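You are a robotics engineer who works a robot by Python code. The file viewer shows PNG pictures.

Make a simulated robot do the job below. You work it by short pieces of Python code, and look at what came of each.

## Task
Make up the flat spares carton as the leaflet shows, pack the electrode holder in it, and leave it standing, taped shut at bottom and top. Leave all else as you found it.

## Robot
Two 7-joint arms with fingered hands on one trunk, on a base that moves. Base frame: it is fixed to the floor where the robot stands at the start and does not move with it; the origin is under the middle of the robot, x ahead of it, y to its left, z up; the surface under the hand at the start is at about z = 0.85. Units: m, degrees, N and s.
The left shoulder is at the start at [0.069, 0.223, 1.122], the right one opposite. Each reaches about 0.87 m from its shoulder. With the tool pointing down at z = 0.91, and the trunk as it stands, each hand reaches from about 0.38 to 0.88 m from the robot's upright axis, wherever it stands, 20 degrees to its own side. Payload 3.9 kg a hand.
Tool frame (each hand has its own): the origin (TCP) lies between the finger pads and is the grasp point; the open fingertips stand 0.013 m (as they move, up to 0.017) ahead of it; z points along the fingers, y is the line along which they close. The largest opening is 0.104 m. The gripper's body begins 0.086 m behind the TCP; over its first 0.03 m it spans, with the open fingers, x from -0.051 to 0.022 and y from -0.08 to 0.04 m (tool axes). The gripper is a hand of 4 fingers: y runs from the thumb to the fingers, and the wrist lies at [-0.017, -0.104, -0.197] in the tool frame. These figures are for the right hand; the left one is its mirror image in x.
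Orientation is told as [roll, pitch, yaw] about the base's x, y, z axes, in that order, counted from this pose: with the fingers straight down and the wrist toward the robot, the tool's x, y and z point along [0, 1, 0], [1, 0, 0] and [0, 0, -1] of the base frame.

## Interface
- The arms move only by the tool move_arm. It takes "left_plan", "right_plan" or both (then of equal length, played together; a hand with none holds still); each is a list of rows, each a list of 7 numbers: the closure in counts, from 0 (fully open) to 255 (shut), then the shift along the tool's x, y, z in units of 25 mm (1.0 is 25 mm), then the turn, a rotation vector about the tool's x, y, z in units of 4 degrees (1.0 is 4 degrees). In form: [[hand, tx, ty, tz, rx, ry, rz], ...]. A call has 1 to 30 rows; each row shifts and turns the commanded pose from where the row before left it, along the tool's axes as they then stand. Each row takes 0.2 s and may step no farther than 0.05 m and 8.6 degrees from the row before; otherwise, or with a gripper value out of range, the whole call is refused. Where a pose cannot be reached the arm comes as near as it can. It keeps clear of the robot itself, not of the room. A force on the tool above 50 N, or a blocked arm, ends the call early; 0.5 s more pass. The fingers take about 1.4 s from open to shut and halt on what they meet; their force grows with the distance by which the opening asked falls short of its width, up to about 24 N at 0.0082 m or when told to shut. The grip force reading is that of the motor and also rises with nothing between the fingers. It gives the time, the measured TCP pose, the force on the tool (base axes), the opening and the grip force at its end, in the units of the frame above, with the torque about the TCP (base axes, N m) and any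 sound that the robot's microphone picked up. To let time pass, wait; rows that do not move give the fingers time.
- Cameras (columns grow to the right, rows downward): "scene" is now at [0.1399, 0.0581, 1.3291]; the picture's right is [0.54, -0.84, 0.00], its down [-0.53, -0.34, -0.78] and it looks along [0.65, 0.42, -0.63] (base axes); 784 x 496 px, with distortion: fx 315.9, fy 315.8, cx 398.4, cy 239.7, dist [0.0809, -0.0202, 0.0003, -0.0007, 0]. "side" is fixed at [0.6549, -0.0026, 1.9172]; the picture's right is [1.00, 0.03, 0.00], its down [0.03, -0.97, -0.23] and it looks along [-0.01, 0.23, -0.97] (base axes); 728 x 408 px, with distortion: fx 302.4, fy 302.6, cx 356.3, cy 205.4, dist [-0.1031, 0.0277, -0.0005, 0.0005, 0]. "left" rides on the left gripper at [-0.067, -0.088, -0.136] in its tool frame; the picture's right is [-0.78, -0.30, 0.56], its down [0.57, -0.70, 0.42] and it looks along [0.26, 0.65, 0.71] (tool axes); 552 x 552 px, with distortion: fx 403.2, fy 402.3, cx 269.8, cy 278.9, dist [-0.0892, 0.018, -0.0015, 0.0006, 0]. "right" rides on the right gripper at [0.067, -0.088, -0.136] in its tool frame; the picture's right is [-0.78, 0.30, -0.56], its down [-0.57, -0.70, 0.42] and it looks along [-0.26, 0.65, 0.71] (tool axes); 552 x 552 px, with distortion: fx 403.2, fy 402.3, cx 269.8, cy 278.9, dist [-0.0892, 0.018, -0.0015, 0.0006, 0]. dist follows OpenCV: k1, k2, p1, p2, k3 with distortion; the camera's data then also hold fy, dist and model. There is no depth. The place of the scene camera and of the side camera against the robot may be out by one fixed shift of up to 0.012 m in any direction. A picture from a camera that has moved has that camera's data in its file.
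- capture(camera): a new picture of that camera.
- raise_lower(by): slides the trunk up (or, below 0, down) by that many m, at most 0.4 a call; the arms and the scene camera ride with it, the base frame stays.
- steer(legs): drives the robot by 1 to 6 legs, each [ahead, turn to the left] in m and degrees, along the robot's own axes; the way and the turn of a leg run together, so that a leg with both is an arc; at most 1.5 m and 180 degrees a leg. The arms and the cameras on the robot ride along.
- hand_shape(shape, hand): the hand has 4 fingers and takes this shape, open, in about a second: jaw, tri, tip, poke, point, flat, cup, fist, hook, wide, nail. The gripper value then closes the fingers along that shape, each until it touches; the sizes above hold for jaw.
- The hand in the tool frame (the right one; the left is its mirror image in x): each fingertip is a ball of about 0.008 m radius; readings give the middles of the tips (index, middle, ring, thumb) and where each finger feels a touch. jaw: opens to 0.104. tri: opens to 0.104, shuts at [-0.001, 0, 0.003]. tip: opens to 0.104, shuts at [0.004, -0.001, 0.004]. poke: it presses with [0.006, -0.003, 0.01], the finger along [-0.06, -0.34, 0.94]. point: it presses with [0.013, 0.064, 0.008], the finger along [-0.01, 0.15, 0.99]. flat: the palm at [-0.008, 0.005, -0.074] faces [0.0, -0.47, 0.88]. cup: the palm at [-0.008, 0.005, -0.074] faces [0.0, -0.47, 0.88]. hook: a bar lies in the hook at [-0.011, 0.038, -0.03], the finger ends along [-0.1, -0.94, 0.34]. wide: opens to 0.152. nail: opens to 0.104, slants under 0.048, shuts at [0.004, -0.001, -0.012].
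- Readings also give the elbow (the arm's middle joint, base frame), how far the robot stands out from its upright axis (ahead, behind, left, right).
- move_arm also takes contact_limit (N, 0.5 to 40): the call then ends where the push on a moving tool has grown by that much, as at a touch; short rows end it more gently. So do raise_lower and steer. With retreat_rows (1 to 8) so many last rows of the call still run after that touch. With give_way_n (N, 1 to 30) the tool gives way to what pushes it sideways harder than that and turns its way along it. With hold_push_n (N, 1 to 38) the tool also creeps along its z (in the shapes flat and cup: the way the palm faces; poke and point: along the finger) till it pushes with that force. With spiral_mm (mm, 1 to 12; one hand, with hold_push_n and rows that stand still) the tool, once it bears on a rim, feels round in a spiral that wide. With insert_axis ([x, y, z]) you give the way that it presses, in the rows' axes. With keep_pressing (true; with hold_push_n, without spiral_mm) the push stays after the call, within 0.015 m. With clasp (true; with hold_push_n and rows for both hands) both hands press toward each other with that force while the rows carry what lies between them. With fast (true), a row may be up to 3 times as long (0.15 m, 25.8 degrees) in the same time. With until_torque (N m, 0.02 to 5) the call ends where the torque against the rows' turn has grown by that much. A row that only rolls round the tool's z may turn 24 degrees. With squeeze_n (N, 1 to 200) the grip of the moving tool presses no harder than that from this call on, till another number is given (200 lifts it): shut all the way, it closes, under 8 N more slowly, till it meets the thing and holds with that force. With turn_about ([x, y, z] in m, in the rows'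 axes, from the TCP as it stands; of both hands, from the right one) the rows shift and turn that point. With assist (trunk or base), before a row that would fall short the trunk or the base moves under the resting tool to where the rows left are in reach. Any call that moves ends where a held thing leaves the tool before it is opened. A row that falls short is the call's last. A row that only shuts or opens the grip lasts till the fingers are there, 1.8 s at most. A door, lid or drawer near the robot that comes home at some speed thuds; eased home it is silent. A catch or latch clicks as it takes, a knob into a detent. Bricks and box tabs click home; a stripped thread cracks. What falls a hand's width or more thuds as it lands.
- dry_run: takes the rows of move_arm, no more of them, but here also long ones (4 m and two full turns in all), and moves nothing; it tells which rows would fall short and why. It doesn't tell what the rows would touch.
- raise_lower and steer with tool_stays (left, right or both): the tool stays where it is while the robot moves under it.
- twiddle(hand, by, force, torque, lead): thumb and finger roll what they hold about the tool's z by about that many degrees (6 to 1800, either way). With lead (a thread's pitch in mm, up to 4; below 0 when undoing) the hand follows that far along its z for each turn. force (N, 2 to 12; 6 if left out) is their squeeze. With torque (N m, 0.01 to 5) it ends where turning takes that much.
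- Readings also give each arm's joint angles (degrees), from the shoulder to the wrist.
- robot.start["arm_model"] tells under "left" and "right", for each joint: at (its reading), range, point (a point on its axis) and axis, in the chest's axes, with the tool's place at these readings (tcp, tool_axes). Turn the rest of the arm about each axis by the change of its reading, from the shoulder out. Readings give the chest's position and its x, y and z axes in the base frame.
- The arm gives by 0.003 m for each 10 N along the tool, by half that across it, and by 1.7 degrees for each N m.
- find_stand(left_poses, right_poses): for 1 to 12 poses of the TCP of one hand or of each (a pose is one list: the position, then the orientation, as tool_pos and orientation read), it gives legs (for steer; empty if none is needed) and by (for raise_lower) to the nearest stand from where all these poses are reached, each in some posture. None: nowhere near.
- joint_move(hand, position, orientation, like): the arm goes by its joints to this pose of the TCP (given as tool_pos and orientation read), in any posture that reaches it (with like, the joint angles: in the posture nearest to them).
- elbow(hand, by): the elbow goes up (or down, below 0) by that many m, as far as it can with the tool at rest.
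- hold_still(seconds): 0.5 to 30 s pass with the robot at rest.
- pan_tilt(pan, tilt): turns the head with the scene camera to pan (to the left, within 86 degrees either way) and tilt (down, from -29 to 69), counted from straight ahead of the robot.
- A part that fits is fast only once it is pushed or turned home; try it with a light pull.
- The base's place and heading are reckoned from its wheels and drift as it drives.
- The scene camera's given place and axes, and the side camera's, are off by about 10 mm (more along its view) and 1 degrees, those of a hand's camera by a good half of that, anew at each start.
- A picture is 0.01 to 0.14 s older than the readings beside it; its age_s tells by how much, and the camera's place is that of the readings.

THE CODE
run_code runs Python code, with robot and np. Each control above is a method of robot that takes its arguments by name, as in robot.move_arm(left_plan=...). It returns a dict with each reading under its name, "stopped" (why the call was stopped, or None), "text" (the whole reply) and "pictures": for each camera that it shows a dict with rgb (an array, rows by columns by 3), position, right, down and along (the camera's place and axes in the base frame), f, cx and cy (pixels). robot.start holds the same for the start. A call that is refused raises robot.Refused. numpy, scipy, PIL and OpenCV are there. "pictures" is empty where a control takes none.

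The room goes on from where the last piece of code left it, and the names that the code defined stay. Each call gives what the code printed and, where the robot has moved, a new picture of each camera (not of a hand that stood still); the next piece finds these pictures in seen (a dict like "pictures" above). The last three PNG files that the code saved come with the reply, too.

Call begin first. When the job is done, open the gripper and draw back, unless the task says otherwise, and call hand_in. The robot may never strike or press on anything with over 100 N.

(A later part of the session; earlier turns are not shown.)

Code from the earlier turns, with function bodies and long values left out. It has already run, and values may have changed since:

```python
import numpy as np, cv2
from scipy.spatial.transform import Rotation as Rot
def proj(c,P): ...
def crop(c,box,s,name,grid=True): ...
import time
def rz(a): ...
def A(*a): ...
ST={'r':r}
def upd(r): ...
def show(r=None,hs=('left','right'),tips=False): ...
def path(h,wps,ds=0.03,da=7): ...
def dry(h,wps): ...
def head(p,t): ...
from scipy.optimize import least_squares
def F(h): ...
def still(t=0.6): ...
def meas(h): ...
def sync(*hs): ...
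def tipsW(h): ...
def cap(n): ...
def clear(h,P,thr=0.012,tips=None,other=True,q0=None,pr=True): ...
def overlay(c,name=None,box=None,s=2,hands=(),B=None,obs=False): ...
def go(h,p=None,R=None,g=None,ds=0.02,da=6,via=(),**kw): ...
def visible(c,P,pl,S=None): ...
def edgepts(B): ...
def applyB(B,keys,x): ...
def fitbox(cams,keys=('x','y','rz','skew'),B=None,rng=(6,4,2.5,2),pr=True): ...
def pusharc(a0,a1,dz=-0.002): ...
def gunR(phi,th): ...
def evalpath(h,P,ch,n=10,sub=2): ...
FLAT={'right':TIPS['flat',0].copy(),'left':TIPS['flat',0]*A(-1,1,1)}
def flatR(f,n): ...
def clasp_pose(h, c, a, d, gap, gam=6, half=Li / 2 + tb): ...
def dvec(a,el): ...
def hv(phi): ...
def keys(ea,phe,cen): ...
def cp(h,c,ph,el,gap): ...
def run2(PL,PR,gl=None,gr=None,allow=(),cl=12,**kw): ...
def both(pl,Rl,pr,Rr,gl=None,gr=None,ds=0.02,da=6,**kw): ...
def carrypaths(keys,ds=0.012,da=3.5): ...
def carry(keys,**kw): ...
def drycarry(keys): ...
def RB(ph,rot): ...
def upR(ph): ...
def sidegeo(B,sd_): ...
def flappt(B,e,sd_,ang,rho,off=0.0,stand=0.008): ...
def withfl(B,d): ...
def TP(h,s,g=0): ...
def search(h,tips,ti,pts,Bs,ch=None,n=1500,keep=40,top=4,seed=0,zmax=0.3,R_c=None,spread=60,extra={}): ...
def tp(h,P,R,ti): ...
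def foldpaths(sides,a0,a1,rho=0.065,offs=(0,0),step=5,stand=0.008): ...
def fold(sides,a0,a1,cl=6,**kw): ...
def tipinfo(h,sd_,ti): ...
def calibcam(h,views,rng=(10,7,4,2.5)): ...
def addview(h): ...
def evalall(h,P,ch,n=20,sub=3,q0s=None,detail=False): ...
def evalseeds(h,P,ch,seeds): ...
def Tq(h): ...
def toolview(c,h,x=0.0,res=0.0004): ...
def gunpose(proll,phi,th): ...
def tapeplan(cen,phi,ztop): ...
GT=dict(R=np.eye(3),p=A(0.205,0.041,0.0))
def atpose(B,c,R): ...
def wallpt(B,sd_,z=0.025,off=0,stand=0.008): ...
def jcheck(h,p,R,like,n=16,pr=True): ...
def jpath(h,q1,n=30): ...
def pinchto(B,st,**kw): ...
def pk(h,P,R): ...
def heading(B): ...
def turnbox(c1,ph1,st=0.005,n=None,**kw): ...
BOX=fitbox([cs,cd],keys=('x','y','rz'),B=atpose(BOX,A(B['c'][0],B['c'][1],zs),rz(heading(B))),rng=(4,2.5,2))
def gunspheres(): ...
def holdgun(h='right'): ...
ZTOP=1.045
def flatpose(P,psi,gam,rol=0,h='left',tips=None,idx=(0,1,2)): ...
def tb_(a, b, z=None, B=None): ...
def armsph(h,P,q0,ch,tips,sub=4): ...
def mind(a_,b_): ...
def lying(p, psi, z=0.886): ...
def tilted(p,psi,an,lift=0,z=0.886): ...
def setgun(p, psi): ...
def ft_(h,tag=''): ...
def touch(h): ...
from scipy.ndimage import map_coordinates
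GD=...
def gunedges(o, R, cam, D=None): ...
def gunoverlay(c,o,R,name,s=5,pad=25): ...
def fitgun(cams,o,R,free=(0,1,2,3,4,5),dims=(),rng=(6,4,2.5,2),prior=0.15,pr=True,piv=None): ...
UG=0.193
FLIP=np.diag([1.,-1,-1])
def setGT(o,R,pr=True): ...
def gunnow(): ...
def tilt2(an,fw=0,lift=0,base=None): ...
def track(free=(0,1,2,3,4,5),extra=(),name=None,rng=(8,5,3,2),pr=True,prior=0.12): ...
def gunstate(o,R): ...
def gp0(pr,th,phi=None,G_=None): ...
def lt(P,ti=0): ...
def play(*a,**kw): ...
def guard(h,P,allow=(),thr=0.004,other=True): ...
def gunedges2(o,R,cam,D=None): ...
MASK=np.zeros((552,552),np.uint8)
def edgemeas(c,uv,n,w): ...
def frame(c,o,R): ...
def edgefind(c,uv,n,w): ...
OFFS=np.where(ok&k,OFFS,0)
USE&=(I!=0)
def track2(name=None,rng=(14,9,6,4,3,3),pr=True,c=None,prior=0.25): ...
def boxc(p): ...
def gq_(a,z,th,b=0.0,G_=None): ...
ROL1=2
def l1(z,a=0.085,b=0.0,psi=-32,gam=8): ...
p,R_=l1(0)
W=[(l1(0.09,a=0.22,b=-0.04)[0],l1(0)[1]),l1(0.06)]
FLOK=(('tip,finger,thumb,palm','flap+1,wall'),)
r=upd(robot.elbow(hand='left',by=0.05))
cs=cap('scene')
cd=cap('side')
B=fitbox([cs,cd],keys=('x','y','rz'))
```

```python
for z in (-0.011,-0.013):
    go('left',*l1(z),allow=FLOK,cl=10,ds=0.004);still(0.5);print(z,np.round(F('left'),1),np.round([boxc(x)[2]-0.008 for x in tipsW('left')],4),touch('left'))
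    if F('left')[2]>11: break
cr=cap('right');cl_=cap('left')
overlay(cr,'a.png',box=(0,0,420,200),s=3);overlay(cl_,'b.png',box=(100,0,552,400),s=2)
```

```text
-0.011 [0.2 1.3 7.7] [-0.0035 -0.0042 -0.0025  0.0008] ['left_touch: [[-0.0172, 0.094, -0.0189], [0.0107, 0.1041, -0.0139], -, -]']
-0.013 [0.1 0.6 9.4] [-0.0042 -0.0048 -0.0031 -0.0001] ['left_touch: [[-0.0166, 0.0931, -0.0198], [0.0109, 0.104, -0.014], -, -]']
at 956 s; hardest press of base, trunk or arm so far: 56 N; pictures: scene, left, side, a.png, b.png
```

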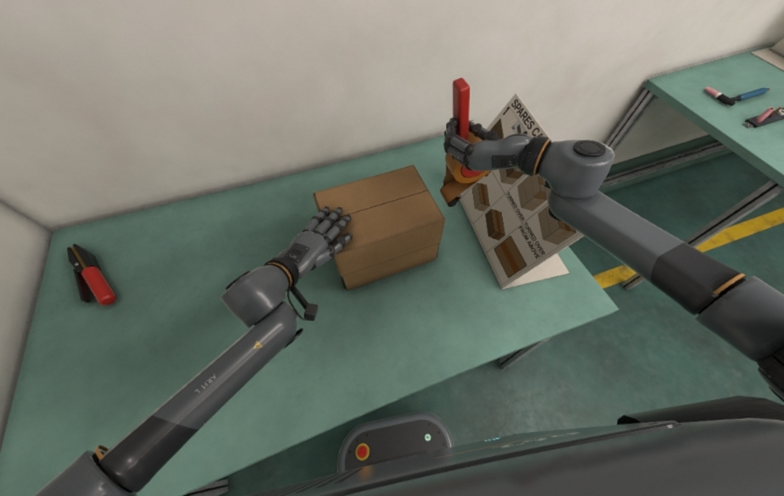

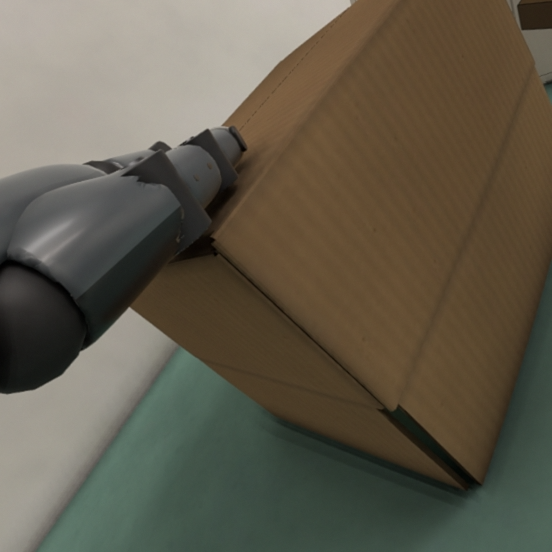

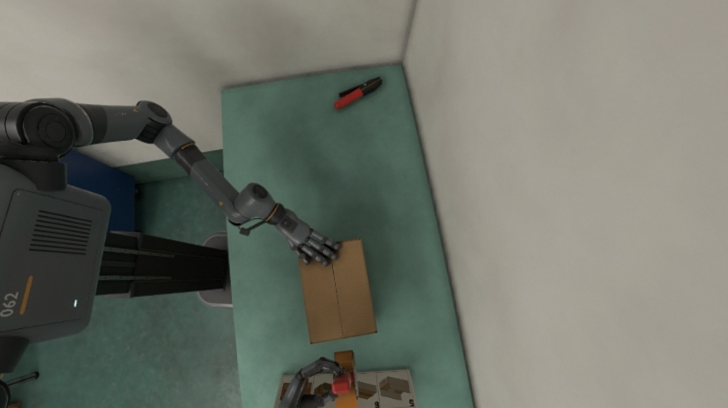

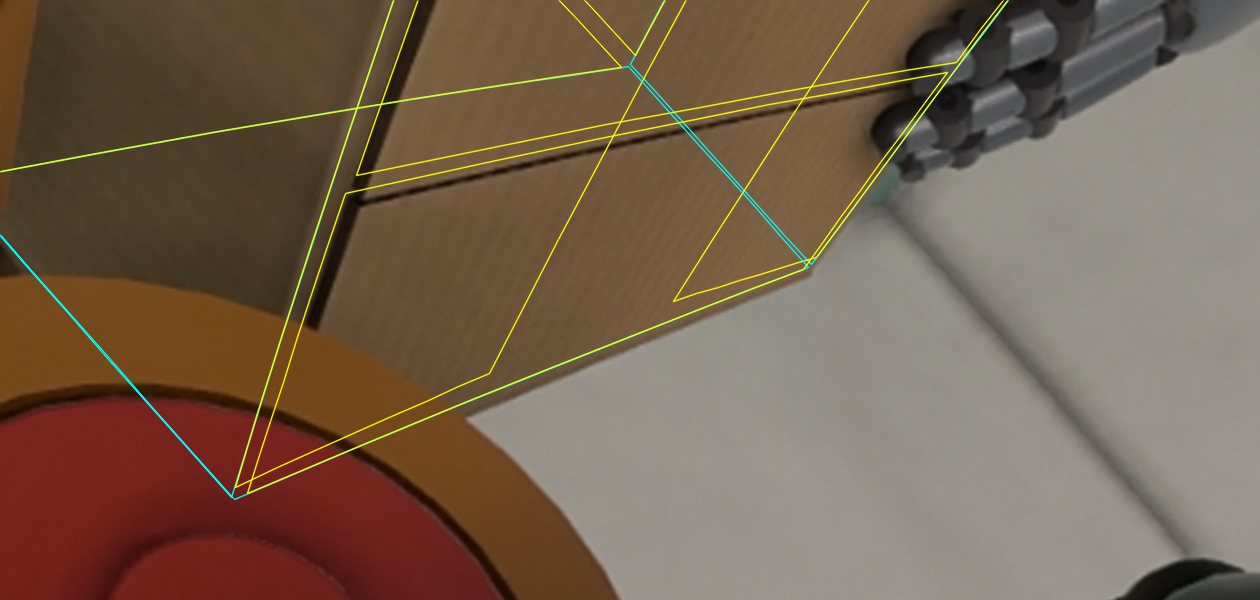

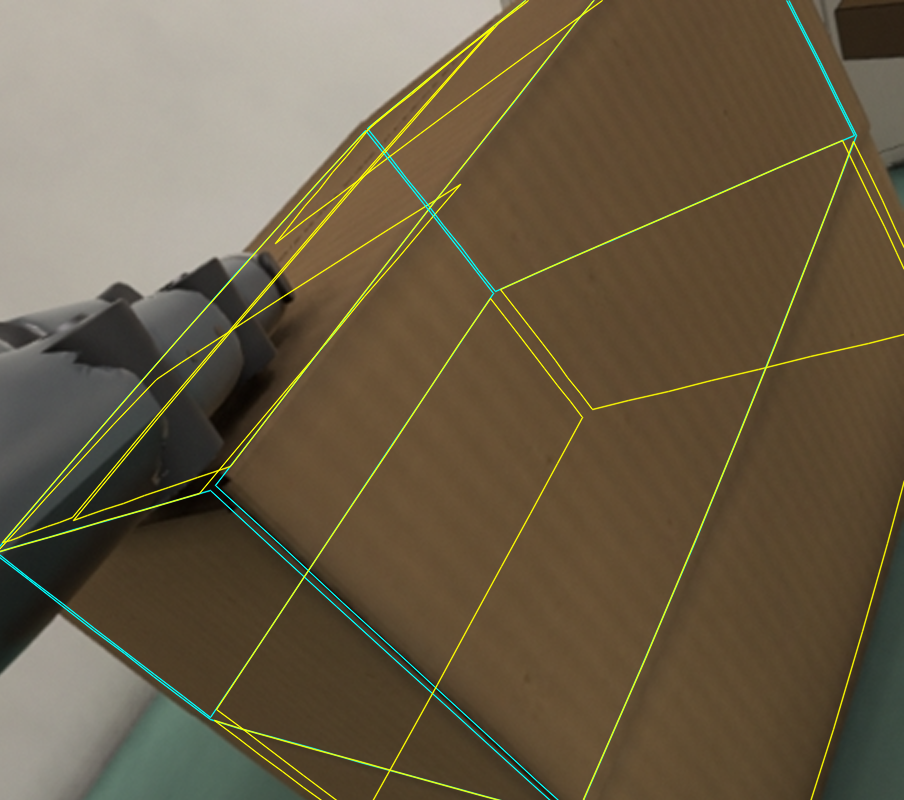

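```python
o,R=track2();GTN={k:v.copy() for k,v in GT.items()};GTN['R']=Rot.from_rotvec(np.radians([-1.0,0,4.9])).as_matrix()
GUNBOX=(('gun roller,gun blade,gun plate','wall,flap+1'),)
def bf(h): f=F(h);return A(f@BOX['R'][:,0],-f@BOX['R'][:,1],f[2])
def extra(): return [l for l in ST['r']['text'].split('\n') if l.strip() and not any(k in l.split(':')[0] for k in ('time_s','tool_pos','orientation','wrist_force','_torque','finger_gap','gripper_force','_shape','fingertips','joint angles','_elbow','trunk travel','robot x','stands out','chest ','head pan','mean force','_touch','hardest press','stops so far'))]
TB=0.0
def gstep(a,z,th,b=None,trk=True,cl=10,ds=0.004,wait=0.5,allow=GUNBOX):
    global TB
    if b is not None: TB=b
    Ge={k:v.copy() for k,v in GT.items()};GT.update({k:v.copy() for k,v in GTN.items()});holdgun()
    try: r=go('right',*gq_(a,z,th,TB,G_=GTN),allow=allow,cl=cl,ds=ds,da=2)
    finally: GT.update(Ge);holdgun()
    ex=extra();still(wait)
    print((a,z,th),'R F',np.round(bf('right')+A(0,0,4.2),1),'Tz %.2f'%(Tq('right')@meas('right')[1][:,2]),'L F',np.round(bf('left'),1),r['stopped'] or '',ex+extra())
    if trk: track2()
    return r
gstep(-0.16,-0.047,80,ds=0.01)
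gstep(-0.147,-0.047,80)
gstep(-0.137,-0.047,81)
gstep(-0.127,-0.047,83)
head(-12,52);cs=cap('scene');cd=cap('side');crop(cs,(380,150,520,290),7,'a.png');crop(cd,(300,300,400,400),9,'b.png')
```

```text
track n 90 med 0.51 GT [0.1901 0.0637 0.0011] [-1.6  0.9  6.4] th,lean,yaw [81.   1.4  1. ] roller [-0.1811 -0.0076 -0.0359]
(-0.16, -0.047, 80) R F [ 0.1  0.  -0. ] Tz 0.09 L F [ 0.4  0.9 10.7]  ["right joints allow a turn about the tool's z of: [140.0, -30.0]"]
  track n 90 med 0.55 GT [0.191  0.0645 0.002 ] [-1.5  0.6  6.9] th,lean,yaw [81.8  0.6 -0.5] roller [-0.1604  0.002  -0.048 ]
(-0.147, -0.047, 80) R F [ 0.3 -0.  -0.1] Tz 0.10 L F [0.1 0.9 9.4]  ["right joints allow a turn about the tool's z of: [140.0, -30.0]"]
  track n 92 med 0.53 GT [0.1894 0.0648 0.    ] [-0.7  1.4  7.2] th,lean,yaw [82.1  1.1  0.4] roller [-0.1478  0.0011 -0.0471]
(-0.137, -0.047, 81) R F [-0.4 -0.   0.5] Tz 0.05 L F [ 0.2  0.3 10.2]  ["right joints allow a turn about the tool's z of: [140.0, -30.0]"]
  track n 89 med 0.53 GT [0.1919 0.0601 0.0013] [-1.4  1.1  5.5] th,lean,yaw [81.2  1.3 -0.3] roller [-0.1436  0.001  -0.0473]
(-0.127, -0.047, 83) R F [-1.   0.3  0.2] Tz -0.13 L F [ 1.2 -0.3 10.1]  ["right joints allow a turn about the tool's z of: [140.0, -30.0]"]
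  track n 87 med 0.49 GT [0.1943 0.0474 0.0014] [-0.9  1.3  2.3] th,lean,yaw [80.2  1.   0.2] roller [-0.1442  0.0017 -0.0472]
at 965 s; hardest press of base, trunk or arm so far: 56 N; pictures: scene, right, side, a.png, b.png
```

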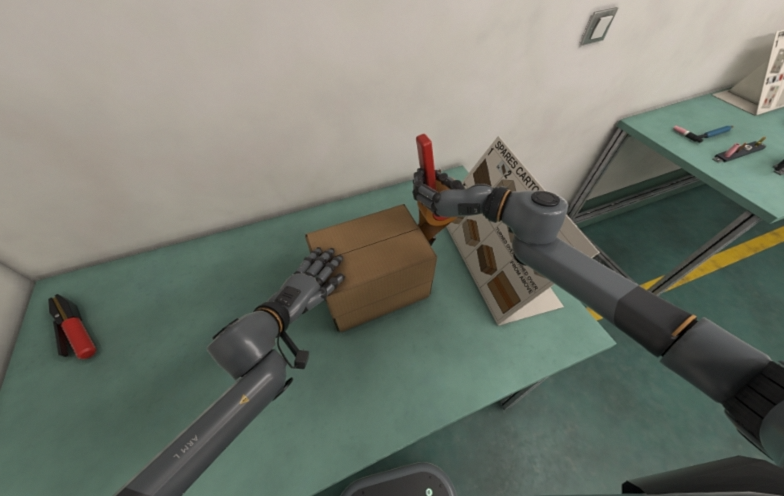

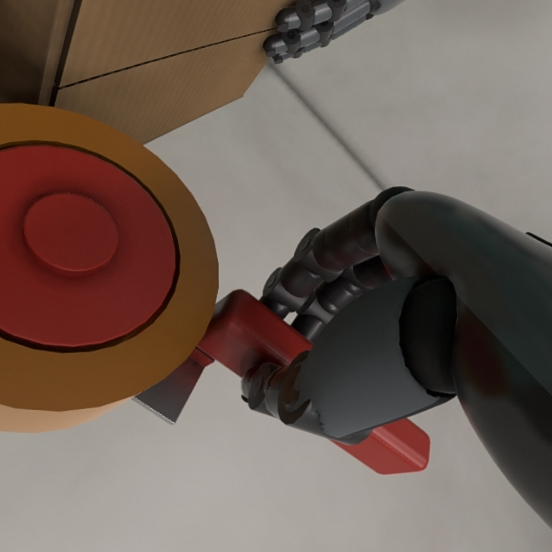

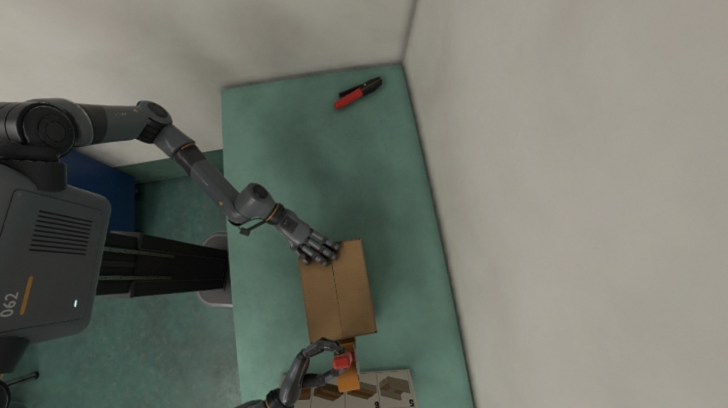

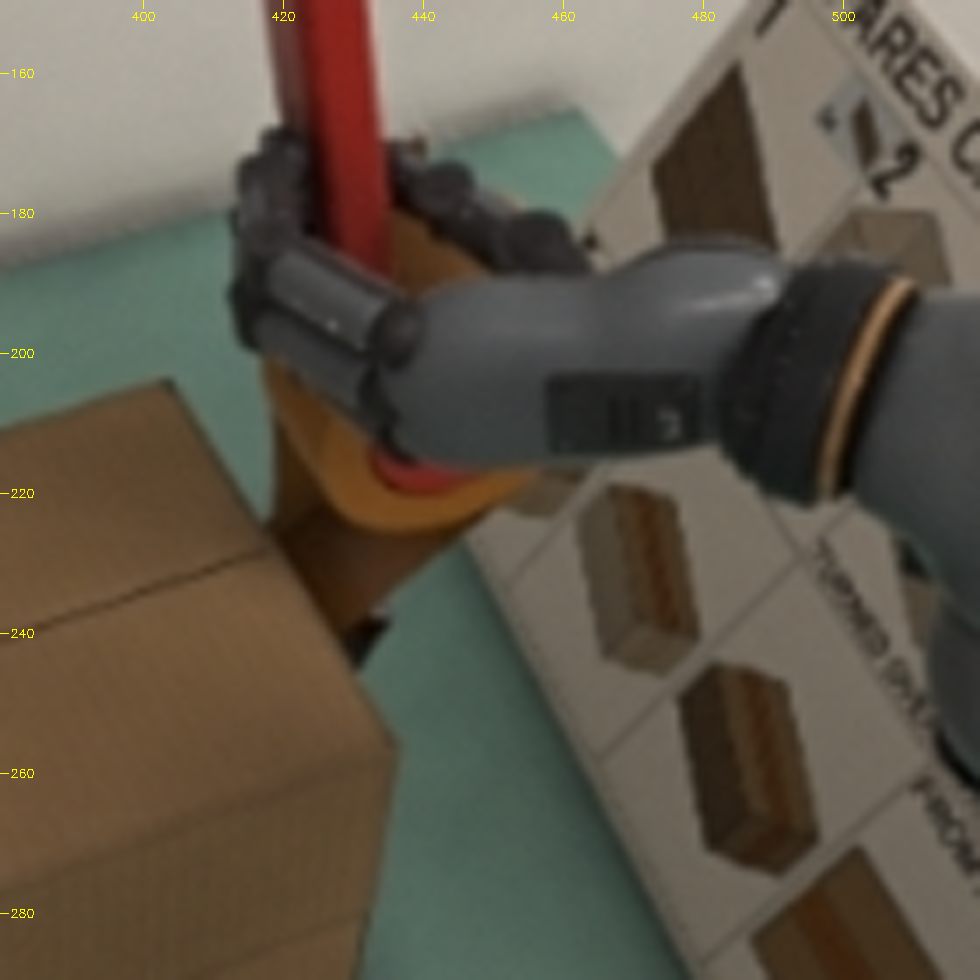

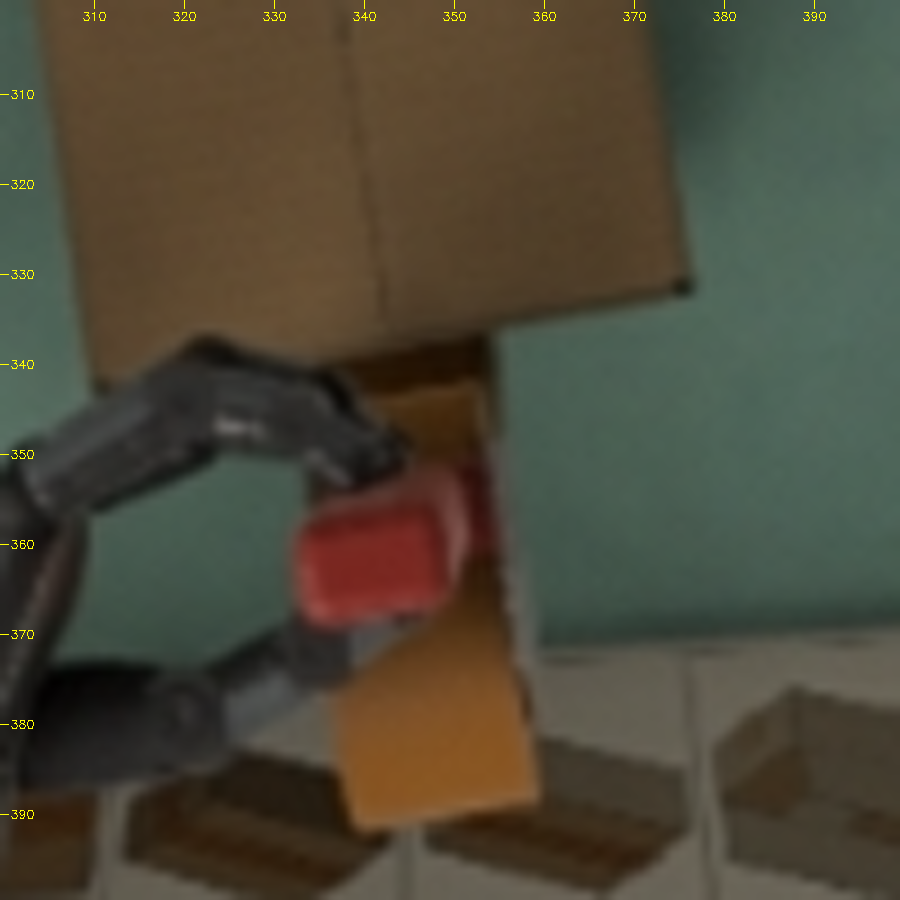

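```python
GUNBOX=(('gun roller,gun blade,gun plate,gun roll','wall,flap+1'),)
gstep(-0.115,-0.047,86,allow=GUNBOX)
gstep(-0.103,-0.047,89,allow=GUNBOX)
print(ST['r']['right_fingertips'],touch('right'))
cs=cap('scene');crop(cs,(380,150,520,290),7,'a.png')
```

```text
(-0.115, -0.047, 86) R F [-1.3 -0.2 -0. ] Tz -0.20 L F [ 1.5 -0.7  9.1]  ["right joints allow a turn about the tool's z of: [130.0, -40.0]"]
  track n 84 med 0.49 GT [ 0.1956  0.0369 -0.0012] [-2.   1.7 -1. ] th,lean,yaw [79.7  1.8 -0.8] roller [-0.1441 -0.0015 -0.0488]
(-0.103, -0.047, 89) R F [-1.7  0.1  0.5] Tz -0.33 L F [ 0.6  0.4 10.3]  ["right joints allow a turn about the tool's z of: [130.0, -40.0]"]
  track n 78 med 0.49 GT [ 0.1985  0.0259 -0.0009] [-2.   1.7 -4. ] th,lean,yaw [79.6  2.  -0.9] roller [-0.1437 -0.0022 -0.0507]
[[0.0085, 0.0243, 0.0031], [-0.0113, 0.0255, 0.0025], [-0.0321, 0.0274, -0.0005], [-0.0009, -0.0078, 0.0028]] ['right_touch: [[0.0096, 0.0186, 0.0037], [-0.0122, 0.0194, 0.0035], [-0.0323, 0.0219, -0.0008], [-0.0005, -0.0031, 0.003]]']
at 968 s; hardest press of base, trunk or arm so far: 56 N; pictures: scene, right, side, a.png
```

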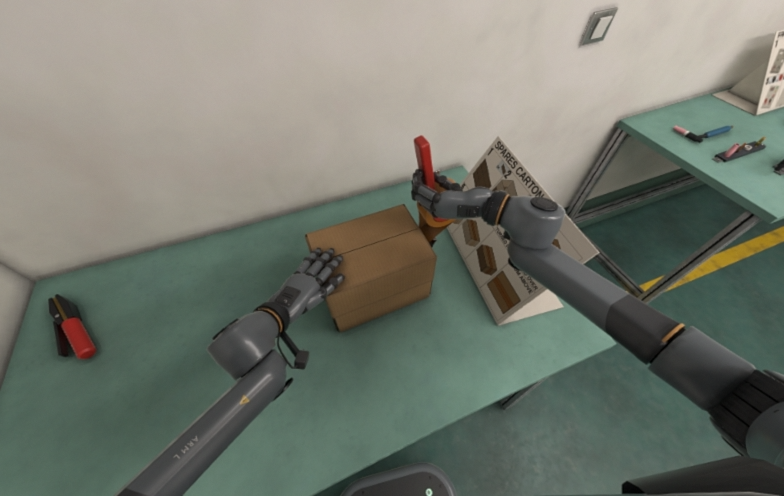

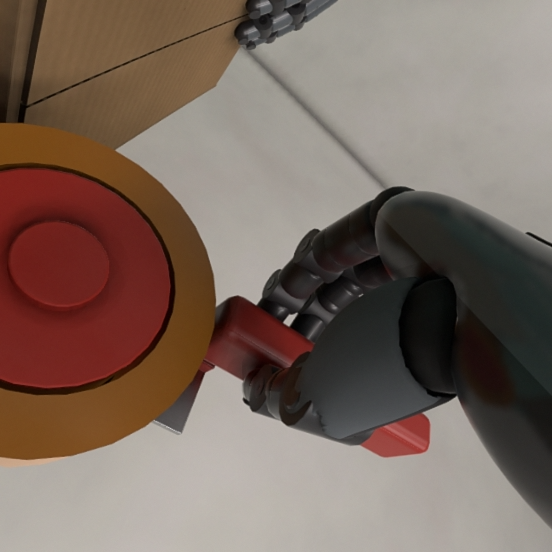

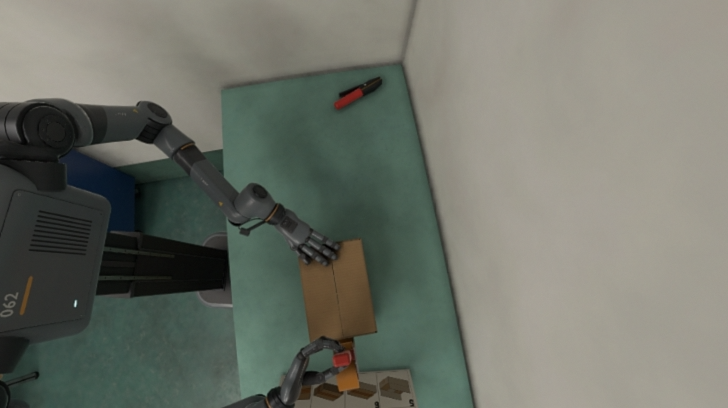

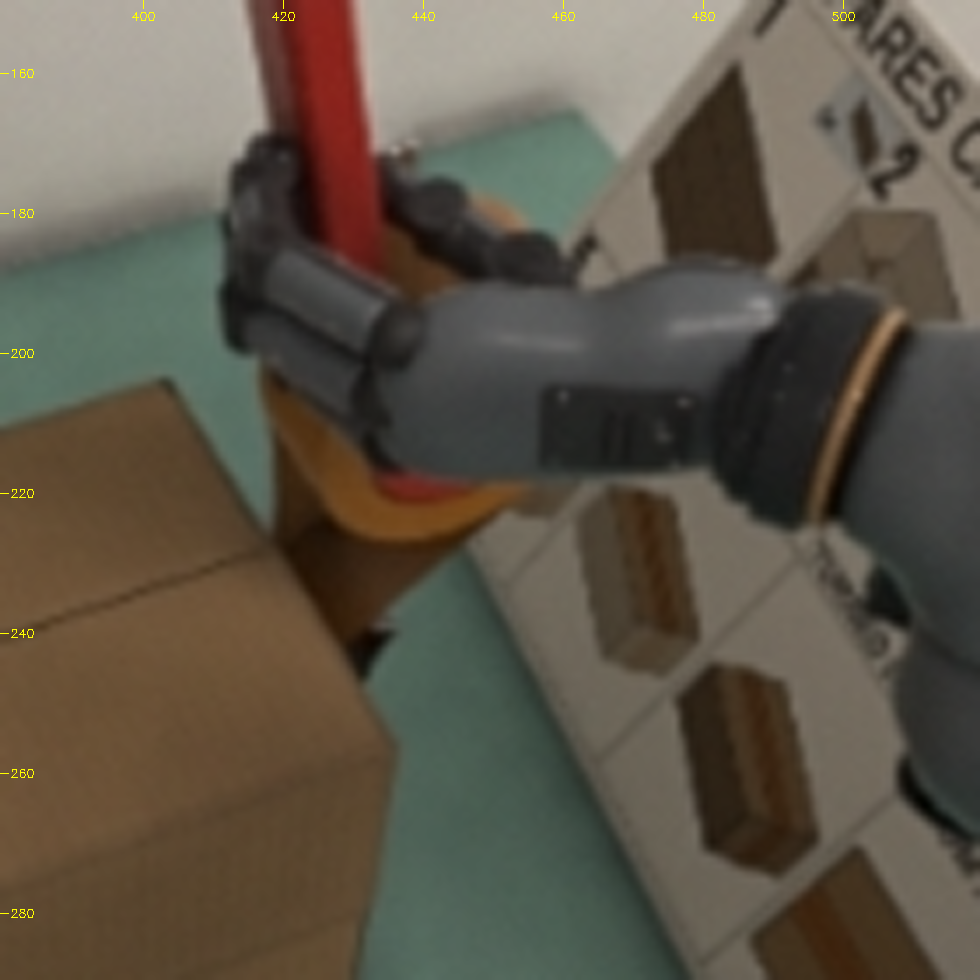

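```python
def extra(): return [l for l in ST['r']['text'].split('\n') if l.strip() and not any(k in l.split(':')[0] for k in ('time_s','tool_pos','orientation','wrist_force','_torque','finger_gap','gripper_force','_shape','fingertips','joint angles','_elbow','trunk travel','robot x','stands out','chest ','head pan','mean force','_touch','hardest press','stops so far','allow a turn'))]
gstep(-0.095,-0.046,91,allow=GUNBOX,trk=False,wait=1.0)
gstep(-0.095,-0.038,91,allow=GUNBOX,wait=1.0)
gstep(-0.095,-0.028,91,allow=GUNBOX,wait=1.0)
cs=cap('scene');crop(cs,(380,150,520,290),7,'a.png')
```

```text
(-0.095, -0.046, 91) R F [-2.1  0.   0.2] Tz -0.34 L F [ 1.1 -0.3  9.3]  []
(-0.095, -0.038, 91) R F [-2.5 -0.1  0.1] Tz -0.36 L F [0.7 0.1 9.9]  []
  track n 77 med 0.47 GT [ 0.2001  0.0212 -0.0012] [-2.1  1.7 -5.9] th,lean,yaw [79.4  1.7 -0.9] roller [-0.1433 -0.0019 -0.0446]
(-0.095, -0.028, 91) R F [-2.3  0.2  0.2] Tz -0.33 L F [ 0.6  0.1 10.1]  []
  track n 77 med 0.44 GT [ 0.1994  0.0185 -0.001 ] [-2.1  1.6 -6.1] th,lean,yaw [79.4  1.5 -1. ] roller [-0.1437 -0.0003 -0.0341]
at 973 s; hardest press of base, trunk or arm so far: 56 N; pictures: scene, right, side, a.png
```

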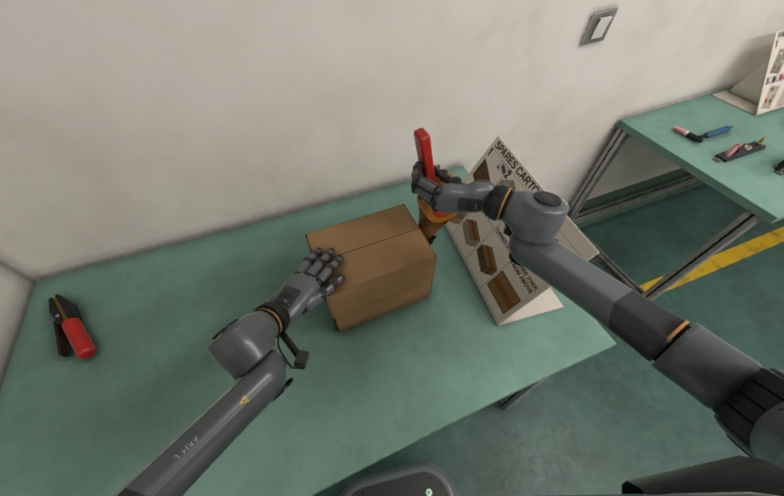

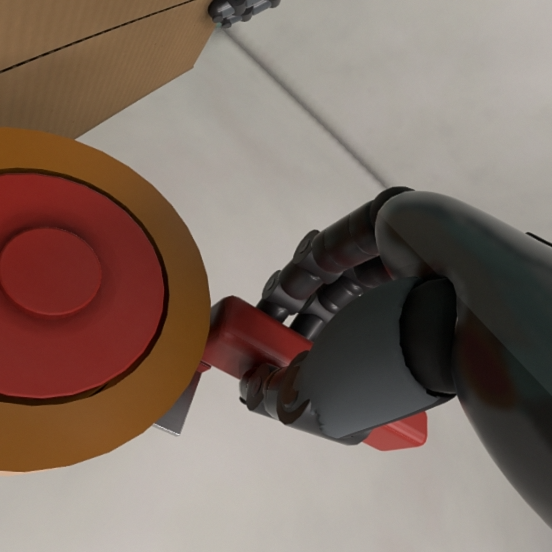

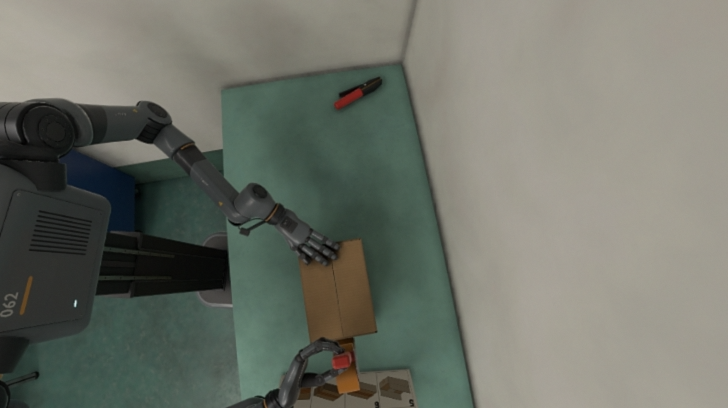

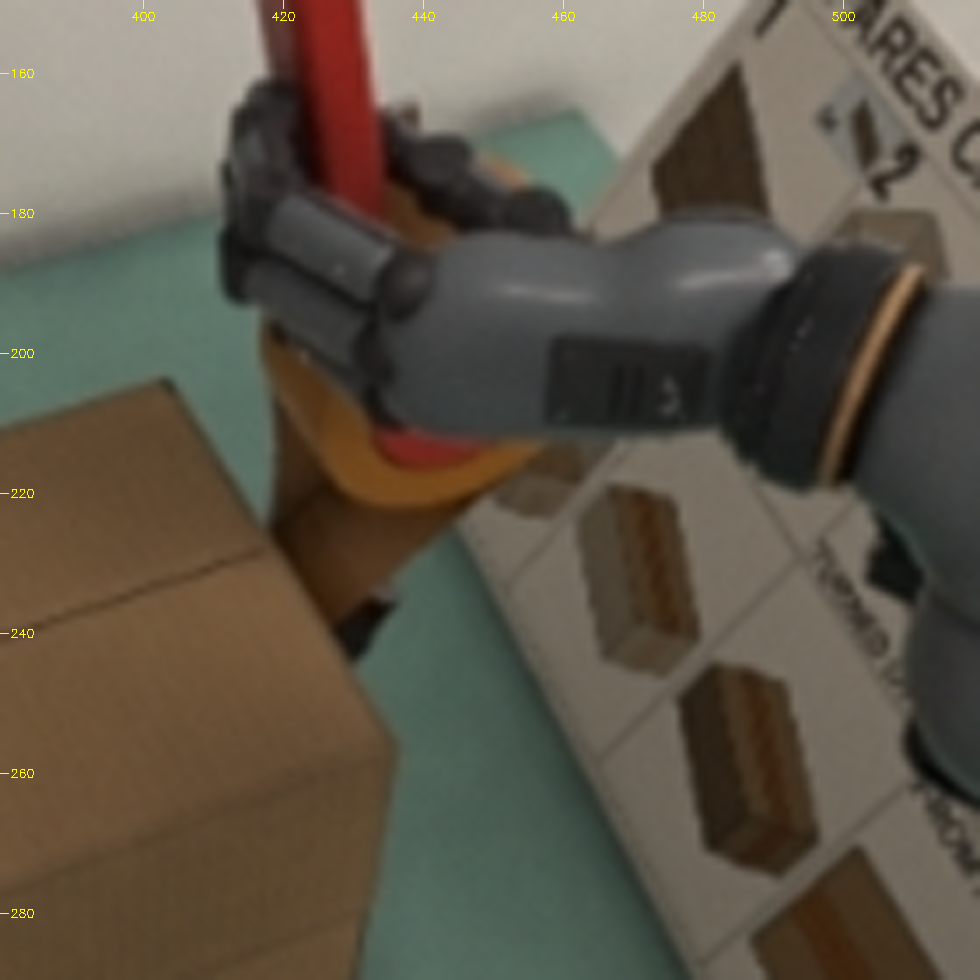

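```python
gstep(-0.12,-0.032,85,allow=GUNBOX,ds=0.006)
gstep(-0.145,-0.034,80,allow=GUNBOX,ds=0.006)
gstep(-0.175,-0.034,78,allow=GUNBOX,ds=0.004,wait=1.0)
cs=cap('scene');cd=cap('side');crop(cs,(380,150,520,290),7,'a.png');crop(cd,(300,300,400,400),9,'b.png')
```

```text
(-0.12, -0.032, 85) R F [-0.8 -0.4  0.2] Tz -0.11 L F [0.4 0.5 9.8]  []
  track n 61 med 0.71 GT [0.1905 0.0597 0.0425] [13.1 -4.6  3.7] th,lean,yaw [83.1 -6.5 13. ] roller [-0.1267  0.0436 -0.0296]
(-0.145, -0.034, 80) R F [-0.2  0.1  0.1] Tz 0.10 L F [-0.1  0.6 10.5]  []
  track n 54 med 0.68 GT [0.1933 0.0574 0.0238] [ 3.8 -1.8  3.1] th,lean,yaw [78.1 -3.   4.1] roller [-0.1529  0.024  -0.034 ]
(-0.175, -0.034, 78) R F [-0.1  0.1  0.2] Tz 0.11 L F [-0.1  0.3  9.9]  []
  track n 67 med 0.59 GT [0.1902 0.0603 0.0243] [-0.2 -2.5  4.3] th,lean,yaw [77.3 -2.6 -0.2] roller [-0.1789  0.0223 -0.0316]
at 979 s; hardest press of base, trunk or arm so far: 56 N; pictures: scene, right, left, side, a.png, b.png
```

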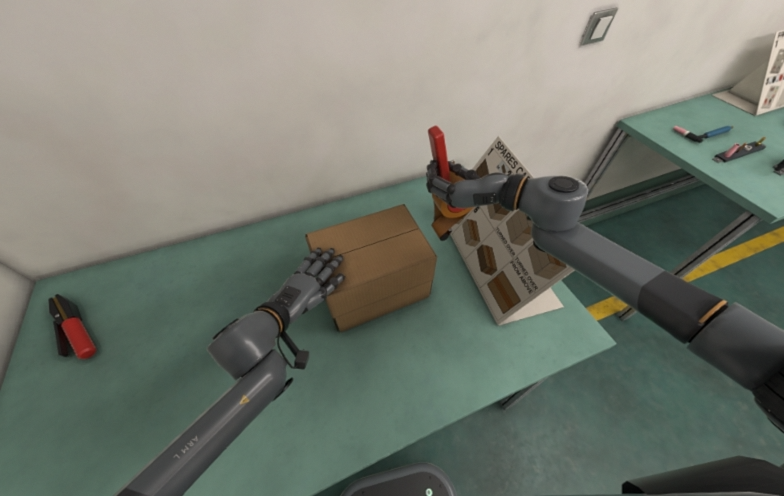

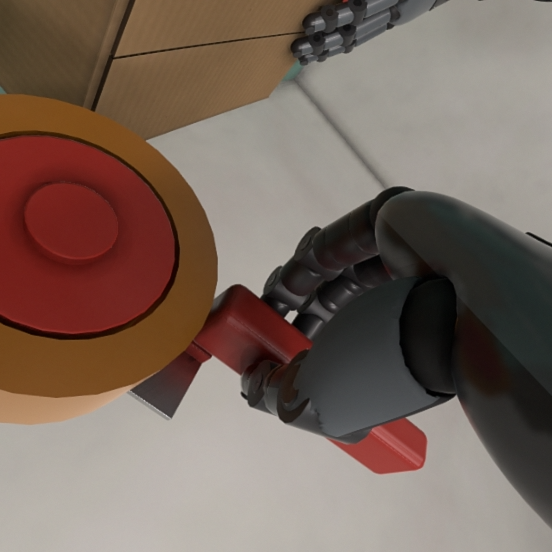

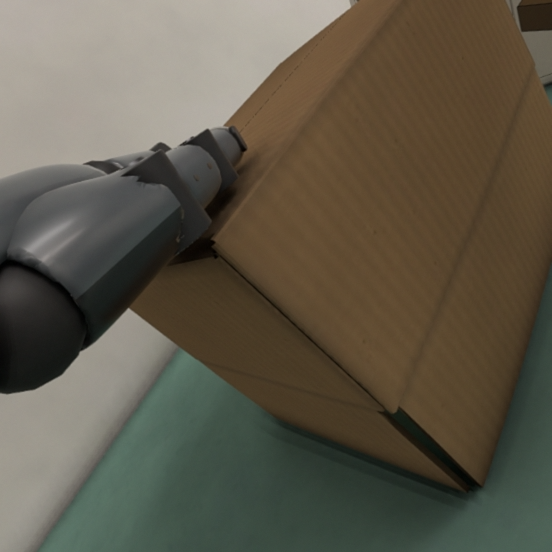

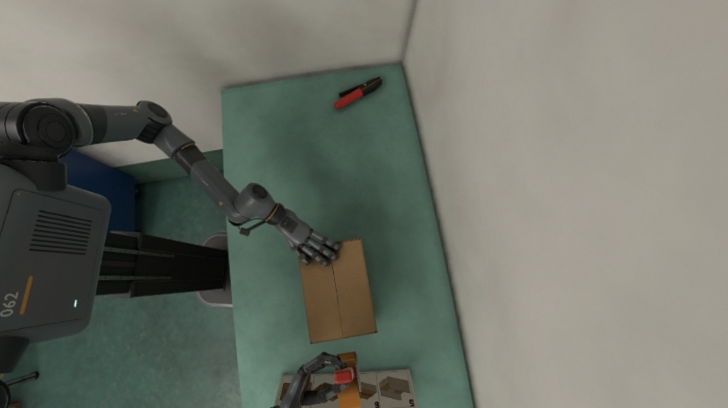

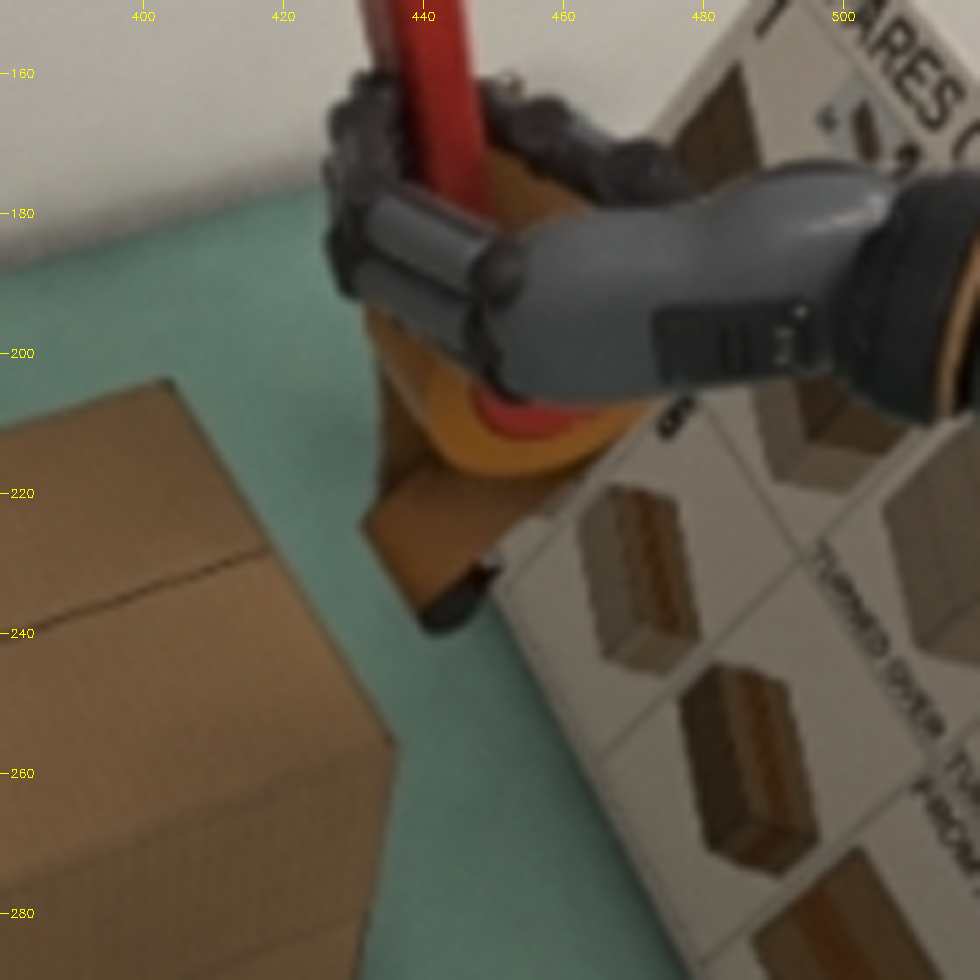

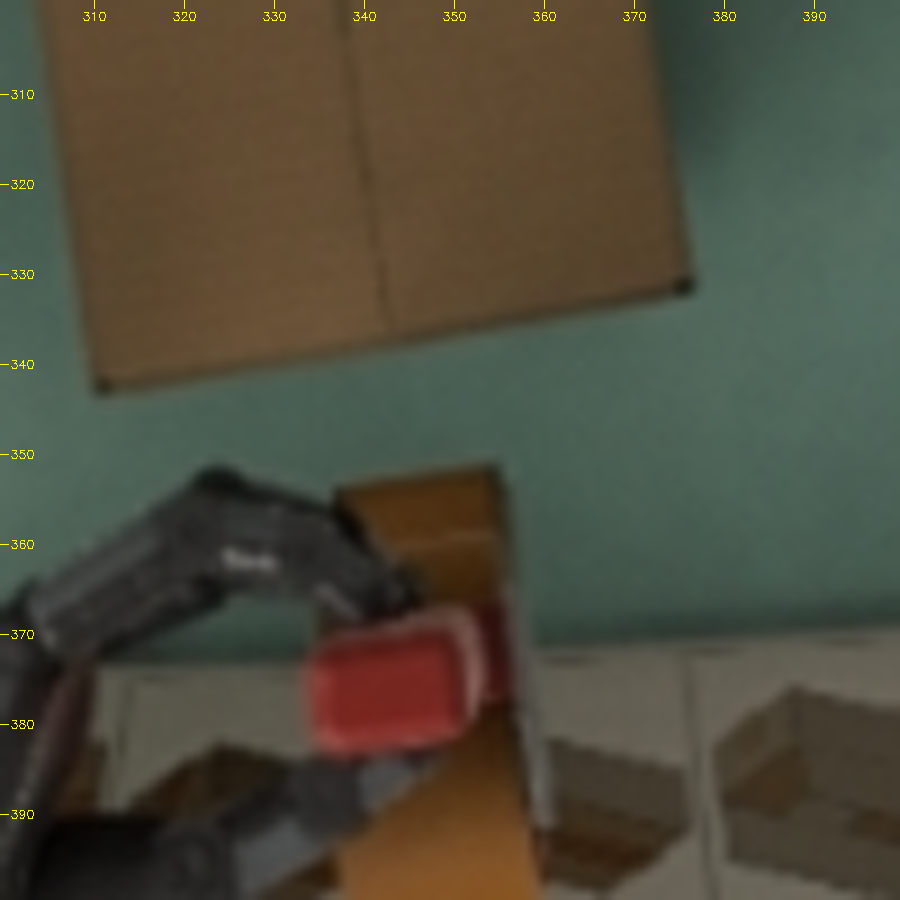

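```python
GREF=dict(p=A(0.1901,0.0637,0.0011),R=Rot.from_rotvec(np.radians([-1.6,0.9,6.4])).as_matrix())
def gtguess(an):
    pv=A(0,0.009,0.0);Q=rz(an-6.4);return dict(p=pv+Q@(GREF['p']-pv),R=Q@GREF['R'])
def track2(name=None,rng=(9,6,4,3),pr=True,c=None,prior=0.25,span=(-6,-3,0,3,6)):
    c=c or cap('right');p_,Rt=meas('right');tz=Tq('right')@Rt[:,2];pv=A(-UG,GD['hv'],0.004)
    im=cv2.GaussianBlur(c['rgb'].astype(np.float32),(0,0),0.7);sm=im.sum(-1)+25;FI=np.stack([im[...,0]/sm*300,im[...,1]/sm*300,np.log(sm)*25],-1).astype(np.float32)
    def ef(uv,n,w):
        s_=np.arange(-w,w+.01,0.25);Q=(uv[:,None]+n[:,None]*s_[None,:,None]).astype(np.float32)
        f=np.stack([map_coordinates(FI[...,j],[Q[...,1],Q[...,0]],order=1,mode='nearest') for j in range(3)],-1)
        g=np.linalg.norm(np.gradient(f,axis=1),axis=2)*4*np.exp(-0.3*(s_/w)**2)[None];j=g.argmax(1);return s_[j],(g.max(1)>2.5)&(j>0)&(j<len(s_)-1)
    best=None;cur=np.degrees(Rot.from_matrix(GT['R']).as_rotvec())[2]
    for g in [dict(GT)]+[gtguess(3.5+26*tz+d) for d in span]:
        o0,R0_=p_+Rt@g['p'],Rt@g['R']@FLIP;P,T,I=gunedges2(o0,R0_,c);PL_=(P-o0)@R0_;TL=T@R0_;x=np.zeros(6)
        def ap(x): R2=R0_@cv2.Rodrigues(np.radians(x[3:]))[0];return o0+R0_@pv+R0_@x[:3]*0.001-R2@pv,R2
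        for w in rng:
            o,R=ap(x);P=o+PL_@R.T;uv=proj(c,P);t=proj(c,P+TL@R.T*0.002)-uv;t/=np.linalg.norm(t,axis=1)[:,None]+1e-9;n=np.c_[-t[:,1],t[:,0]]
            k=np.clip(uv,0,551).astype(int);ok=(uv.min(1)>6)&(uv.max(1)<545)&(MASK[k[:,1],k[:,0]]==0)&USE
            d,k=ef(uv+n*OFFS[:,None],n,w);m=ok&k;q=uv+n*d[:,None]
            def res(y): o,R=ap(y);return np.r_[((proj(c,o+PL_[m]@R.T)-q[m])*n[m]).sum(1),y*prior*A(1,1,1,1,0.6,0.4)]
            s_=least_squares(res,x,loss='soft_l1',f_scale=0.7,max_nfev=5);x=s_.x
        scr=(np.abs(s_.fun[:-6])<1.0).sum()/max(ok.sum(),60)
        if best is None or scr>best[0]+0.02: best=(scr,*ap(x))
        if scr>0.78: break
    scr,o,R=best;setGT(o,R,pr=False)
    if pr: print('  track %.2f'%scr,'GT',np.round(GT['p'],4),np.round(np.degrees(Rot.from_matrix(GT['R']).as_rotvec()),1),'th,lean,yaw',np.round(gunstate(o,R),1),'roller',np.round(boxc(o),4))
    return o,R
t0=time.time();track2();print(time.time()-t0)
gstep(-0.147,-0.045,80,allow=GUNBOX,ds=0.008)
gstep(-0.115,-0.043,86,allow=GUNBOX)
gstep(-0.095,-0.041,91,allow=GUNBOX)
gstep(-0.083,-0.038,95,allow=GUNBOX)
gstep(-0.071,-0.035,99,allow=GUNBOX,wait=1.0)
print(ST['r']['right_fingertips'],touch('right'))
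cs=cap('scene');crop(cs,(380,150,520,290),7,'a.png')
```

```text
track 0.85 GT [0.1963 0.0532 0.0004] [-0.4  1.6  3.4] th,lean,yaw [76.4  1.5  0.6] roller [-0.1872 -0.0016 -0.0355]
1.9873955249786377
(-0.147, -0.045, 80) R F [-0.  -0.1  0. ] Tz 0.08 L F [ 0.6 -0.8 10.3]  []
  track 0.88 GT [ 0.1967  0.0518 -0.0032] [-0.   1.8  2.7] th,lean,yaw [77.7  1.7  1.2] roller [-0.1608 -0.004  -0.0466]
(-0.115, -0.043, 86) R F [-0.6 -0.   0. ] Tz 0.05 L F [ 1.2 -1.3  9. ]  []
  track 0.90 GT [ 0.1962  0.036  -0.0009] [-0.8  1.6 -1.5] th,lean,yaw [79.4  1.2  0.2] roller [-0.1435 -0.0008 -0.0443]
(-0.095, -0.041, 91) R F [-1.   0.1  0.2] Tz -0.15 L F [ 1.6 -0.3  9.6]  []
  track 0.88 GT [ 0.1966  0.018  -0.0021] [-1.4  1.9 -6.3] th,lean,yaw [79.3  1.8 -0.4] roller [-0.1436 -0.0026 -0.0441]
(-0.083, -0.038, 95) R F [-2.1 -0.3 -0.1] Tz -0.38 L F [ 1.2 -0.   9.8]  []
  track 0.86 GT [ 0.1992  0.0068 -0.004 ] [-1.7  2.1 -9.6] th,lean,yaw [79.8  2.2 -0.9] roller [-0.1437 -0.0043 -0.0464]
(-0.071, -0.035, 99) R F [-3.3  0.   0.5] Tz -0.55 L F [1.4 0.  9.9]  []
  track 0.76 GT [ 0.2005 -0.0049 -0.0029] [ -1.7   2.4 -12.6] th,lean,yaw [80.5  2.4 -0.8] roller [-0.1439 -0.004  -0.0492]
[[0.0092, 0.0214, 0.0035], [-0.0112, 0.0268, 0.0031], [-0.0318, 0.0309, 0.0004], [-0.0011, -0.0087, 0.0031]] ['right_touch: [[0.008, 0.0166, 0.0031], [-0.0118, 0.0211, 0.003], [-0.033, 0.0265, -0.0003], [0.0, -0.0039, 0.0022]]']
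at 988 s; hardest press of base, trunk or arm so far: 56 N; pictures: scene, right, left, side, a.png
```

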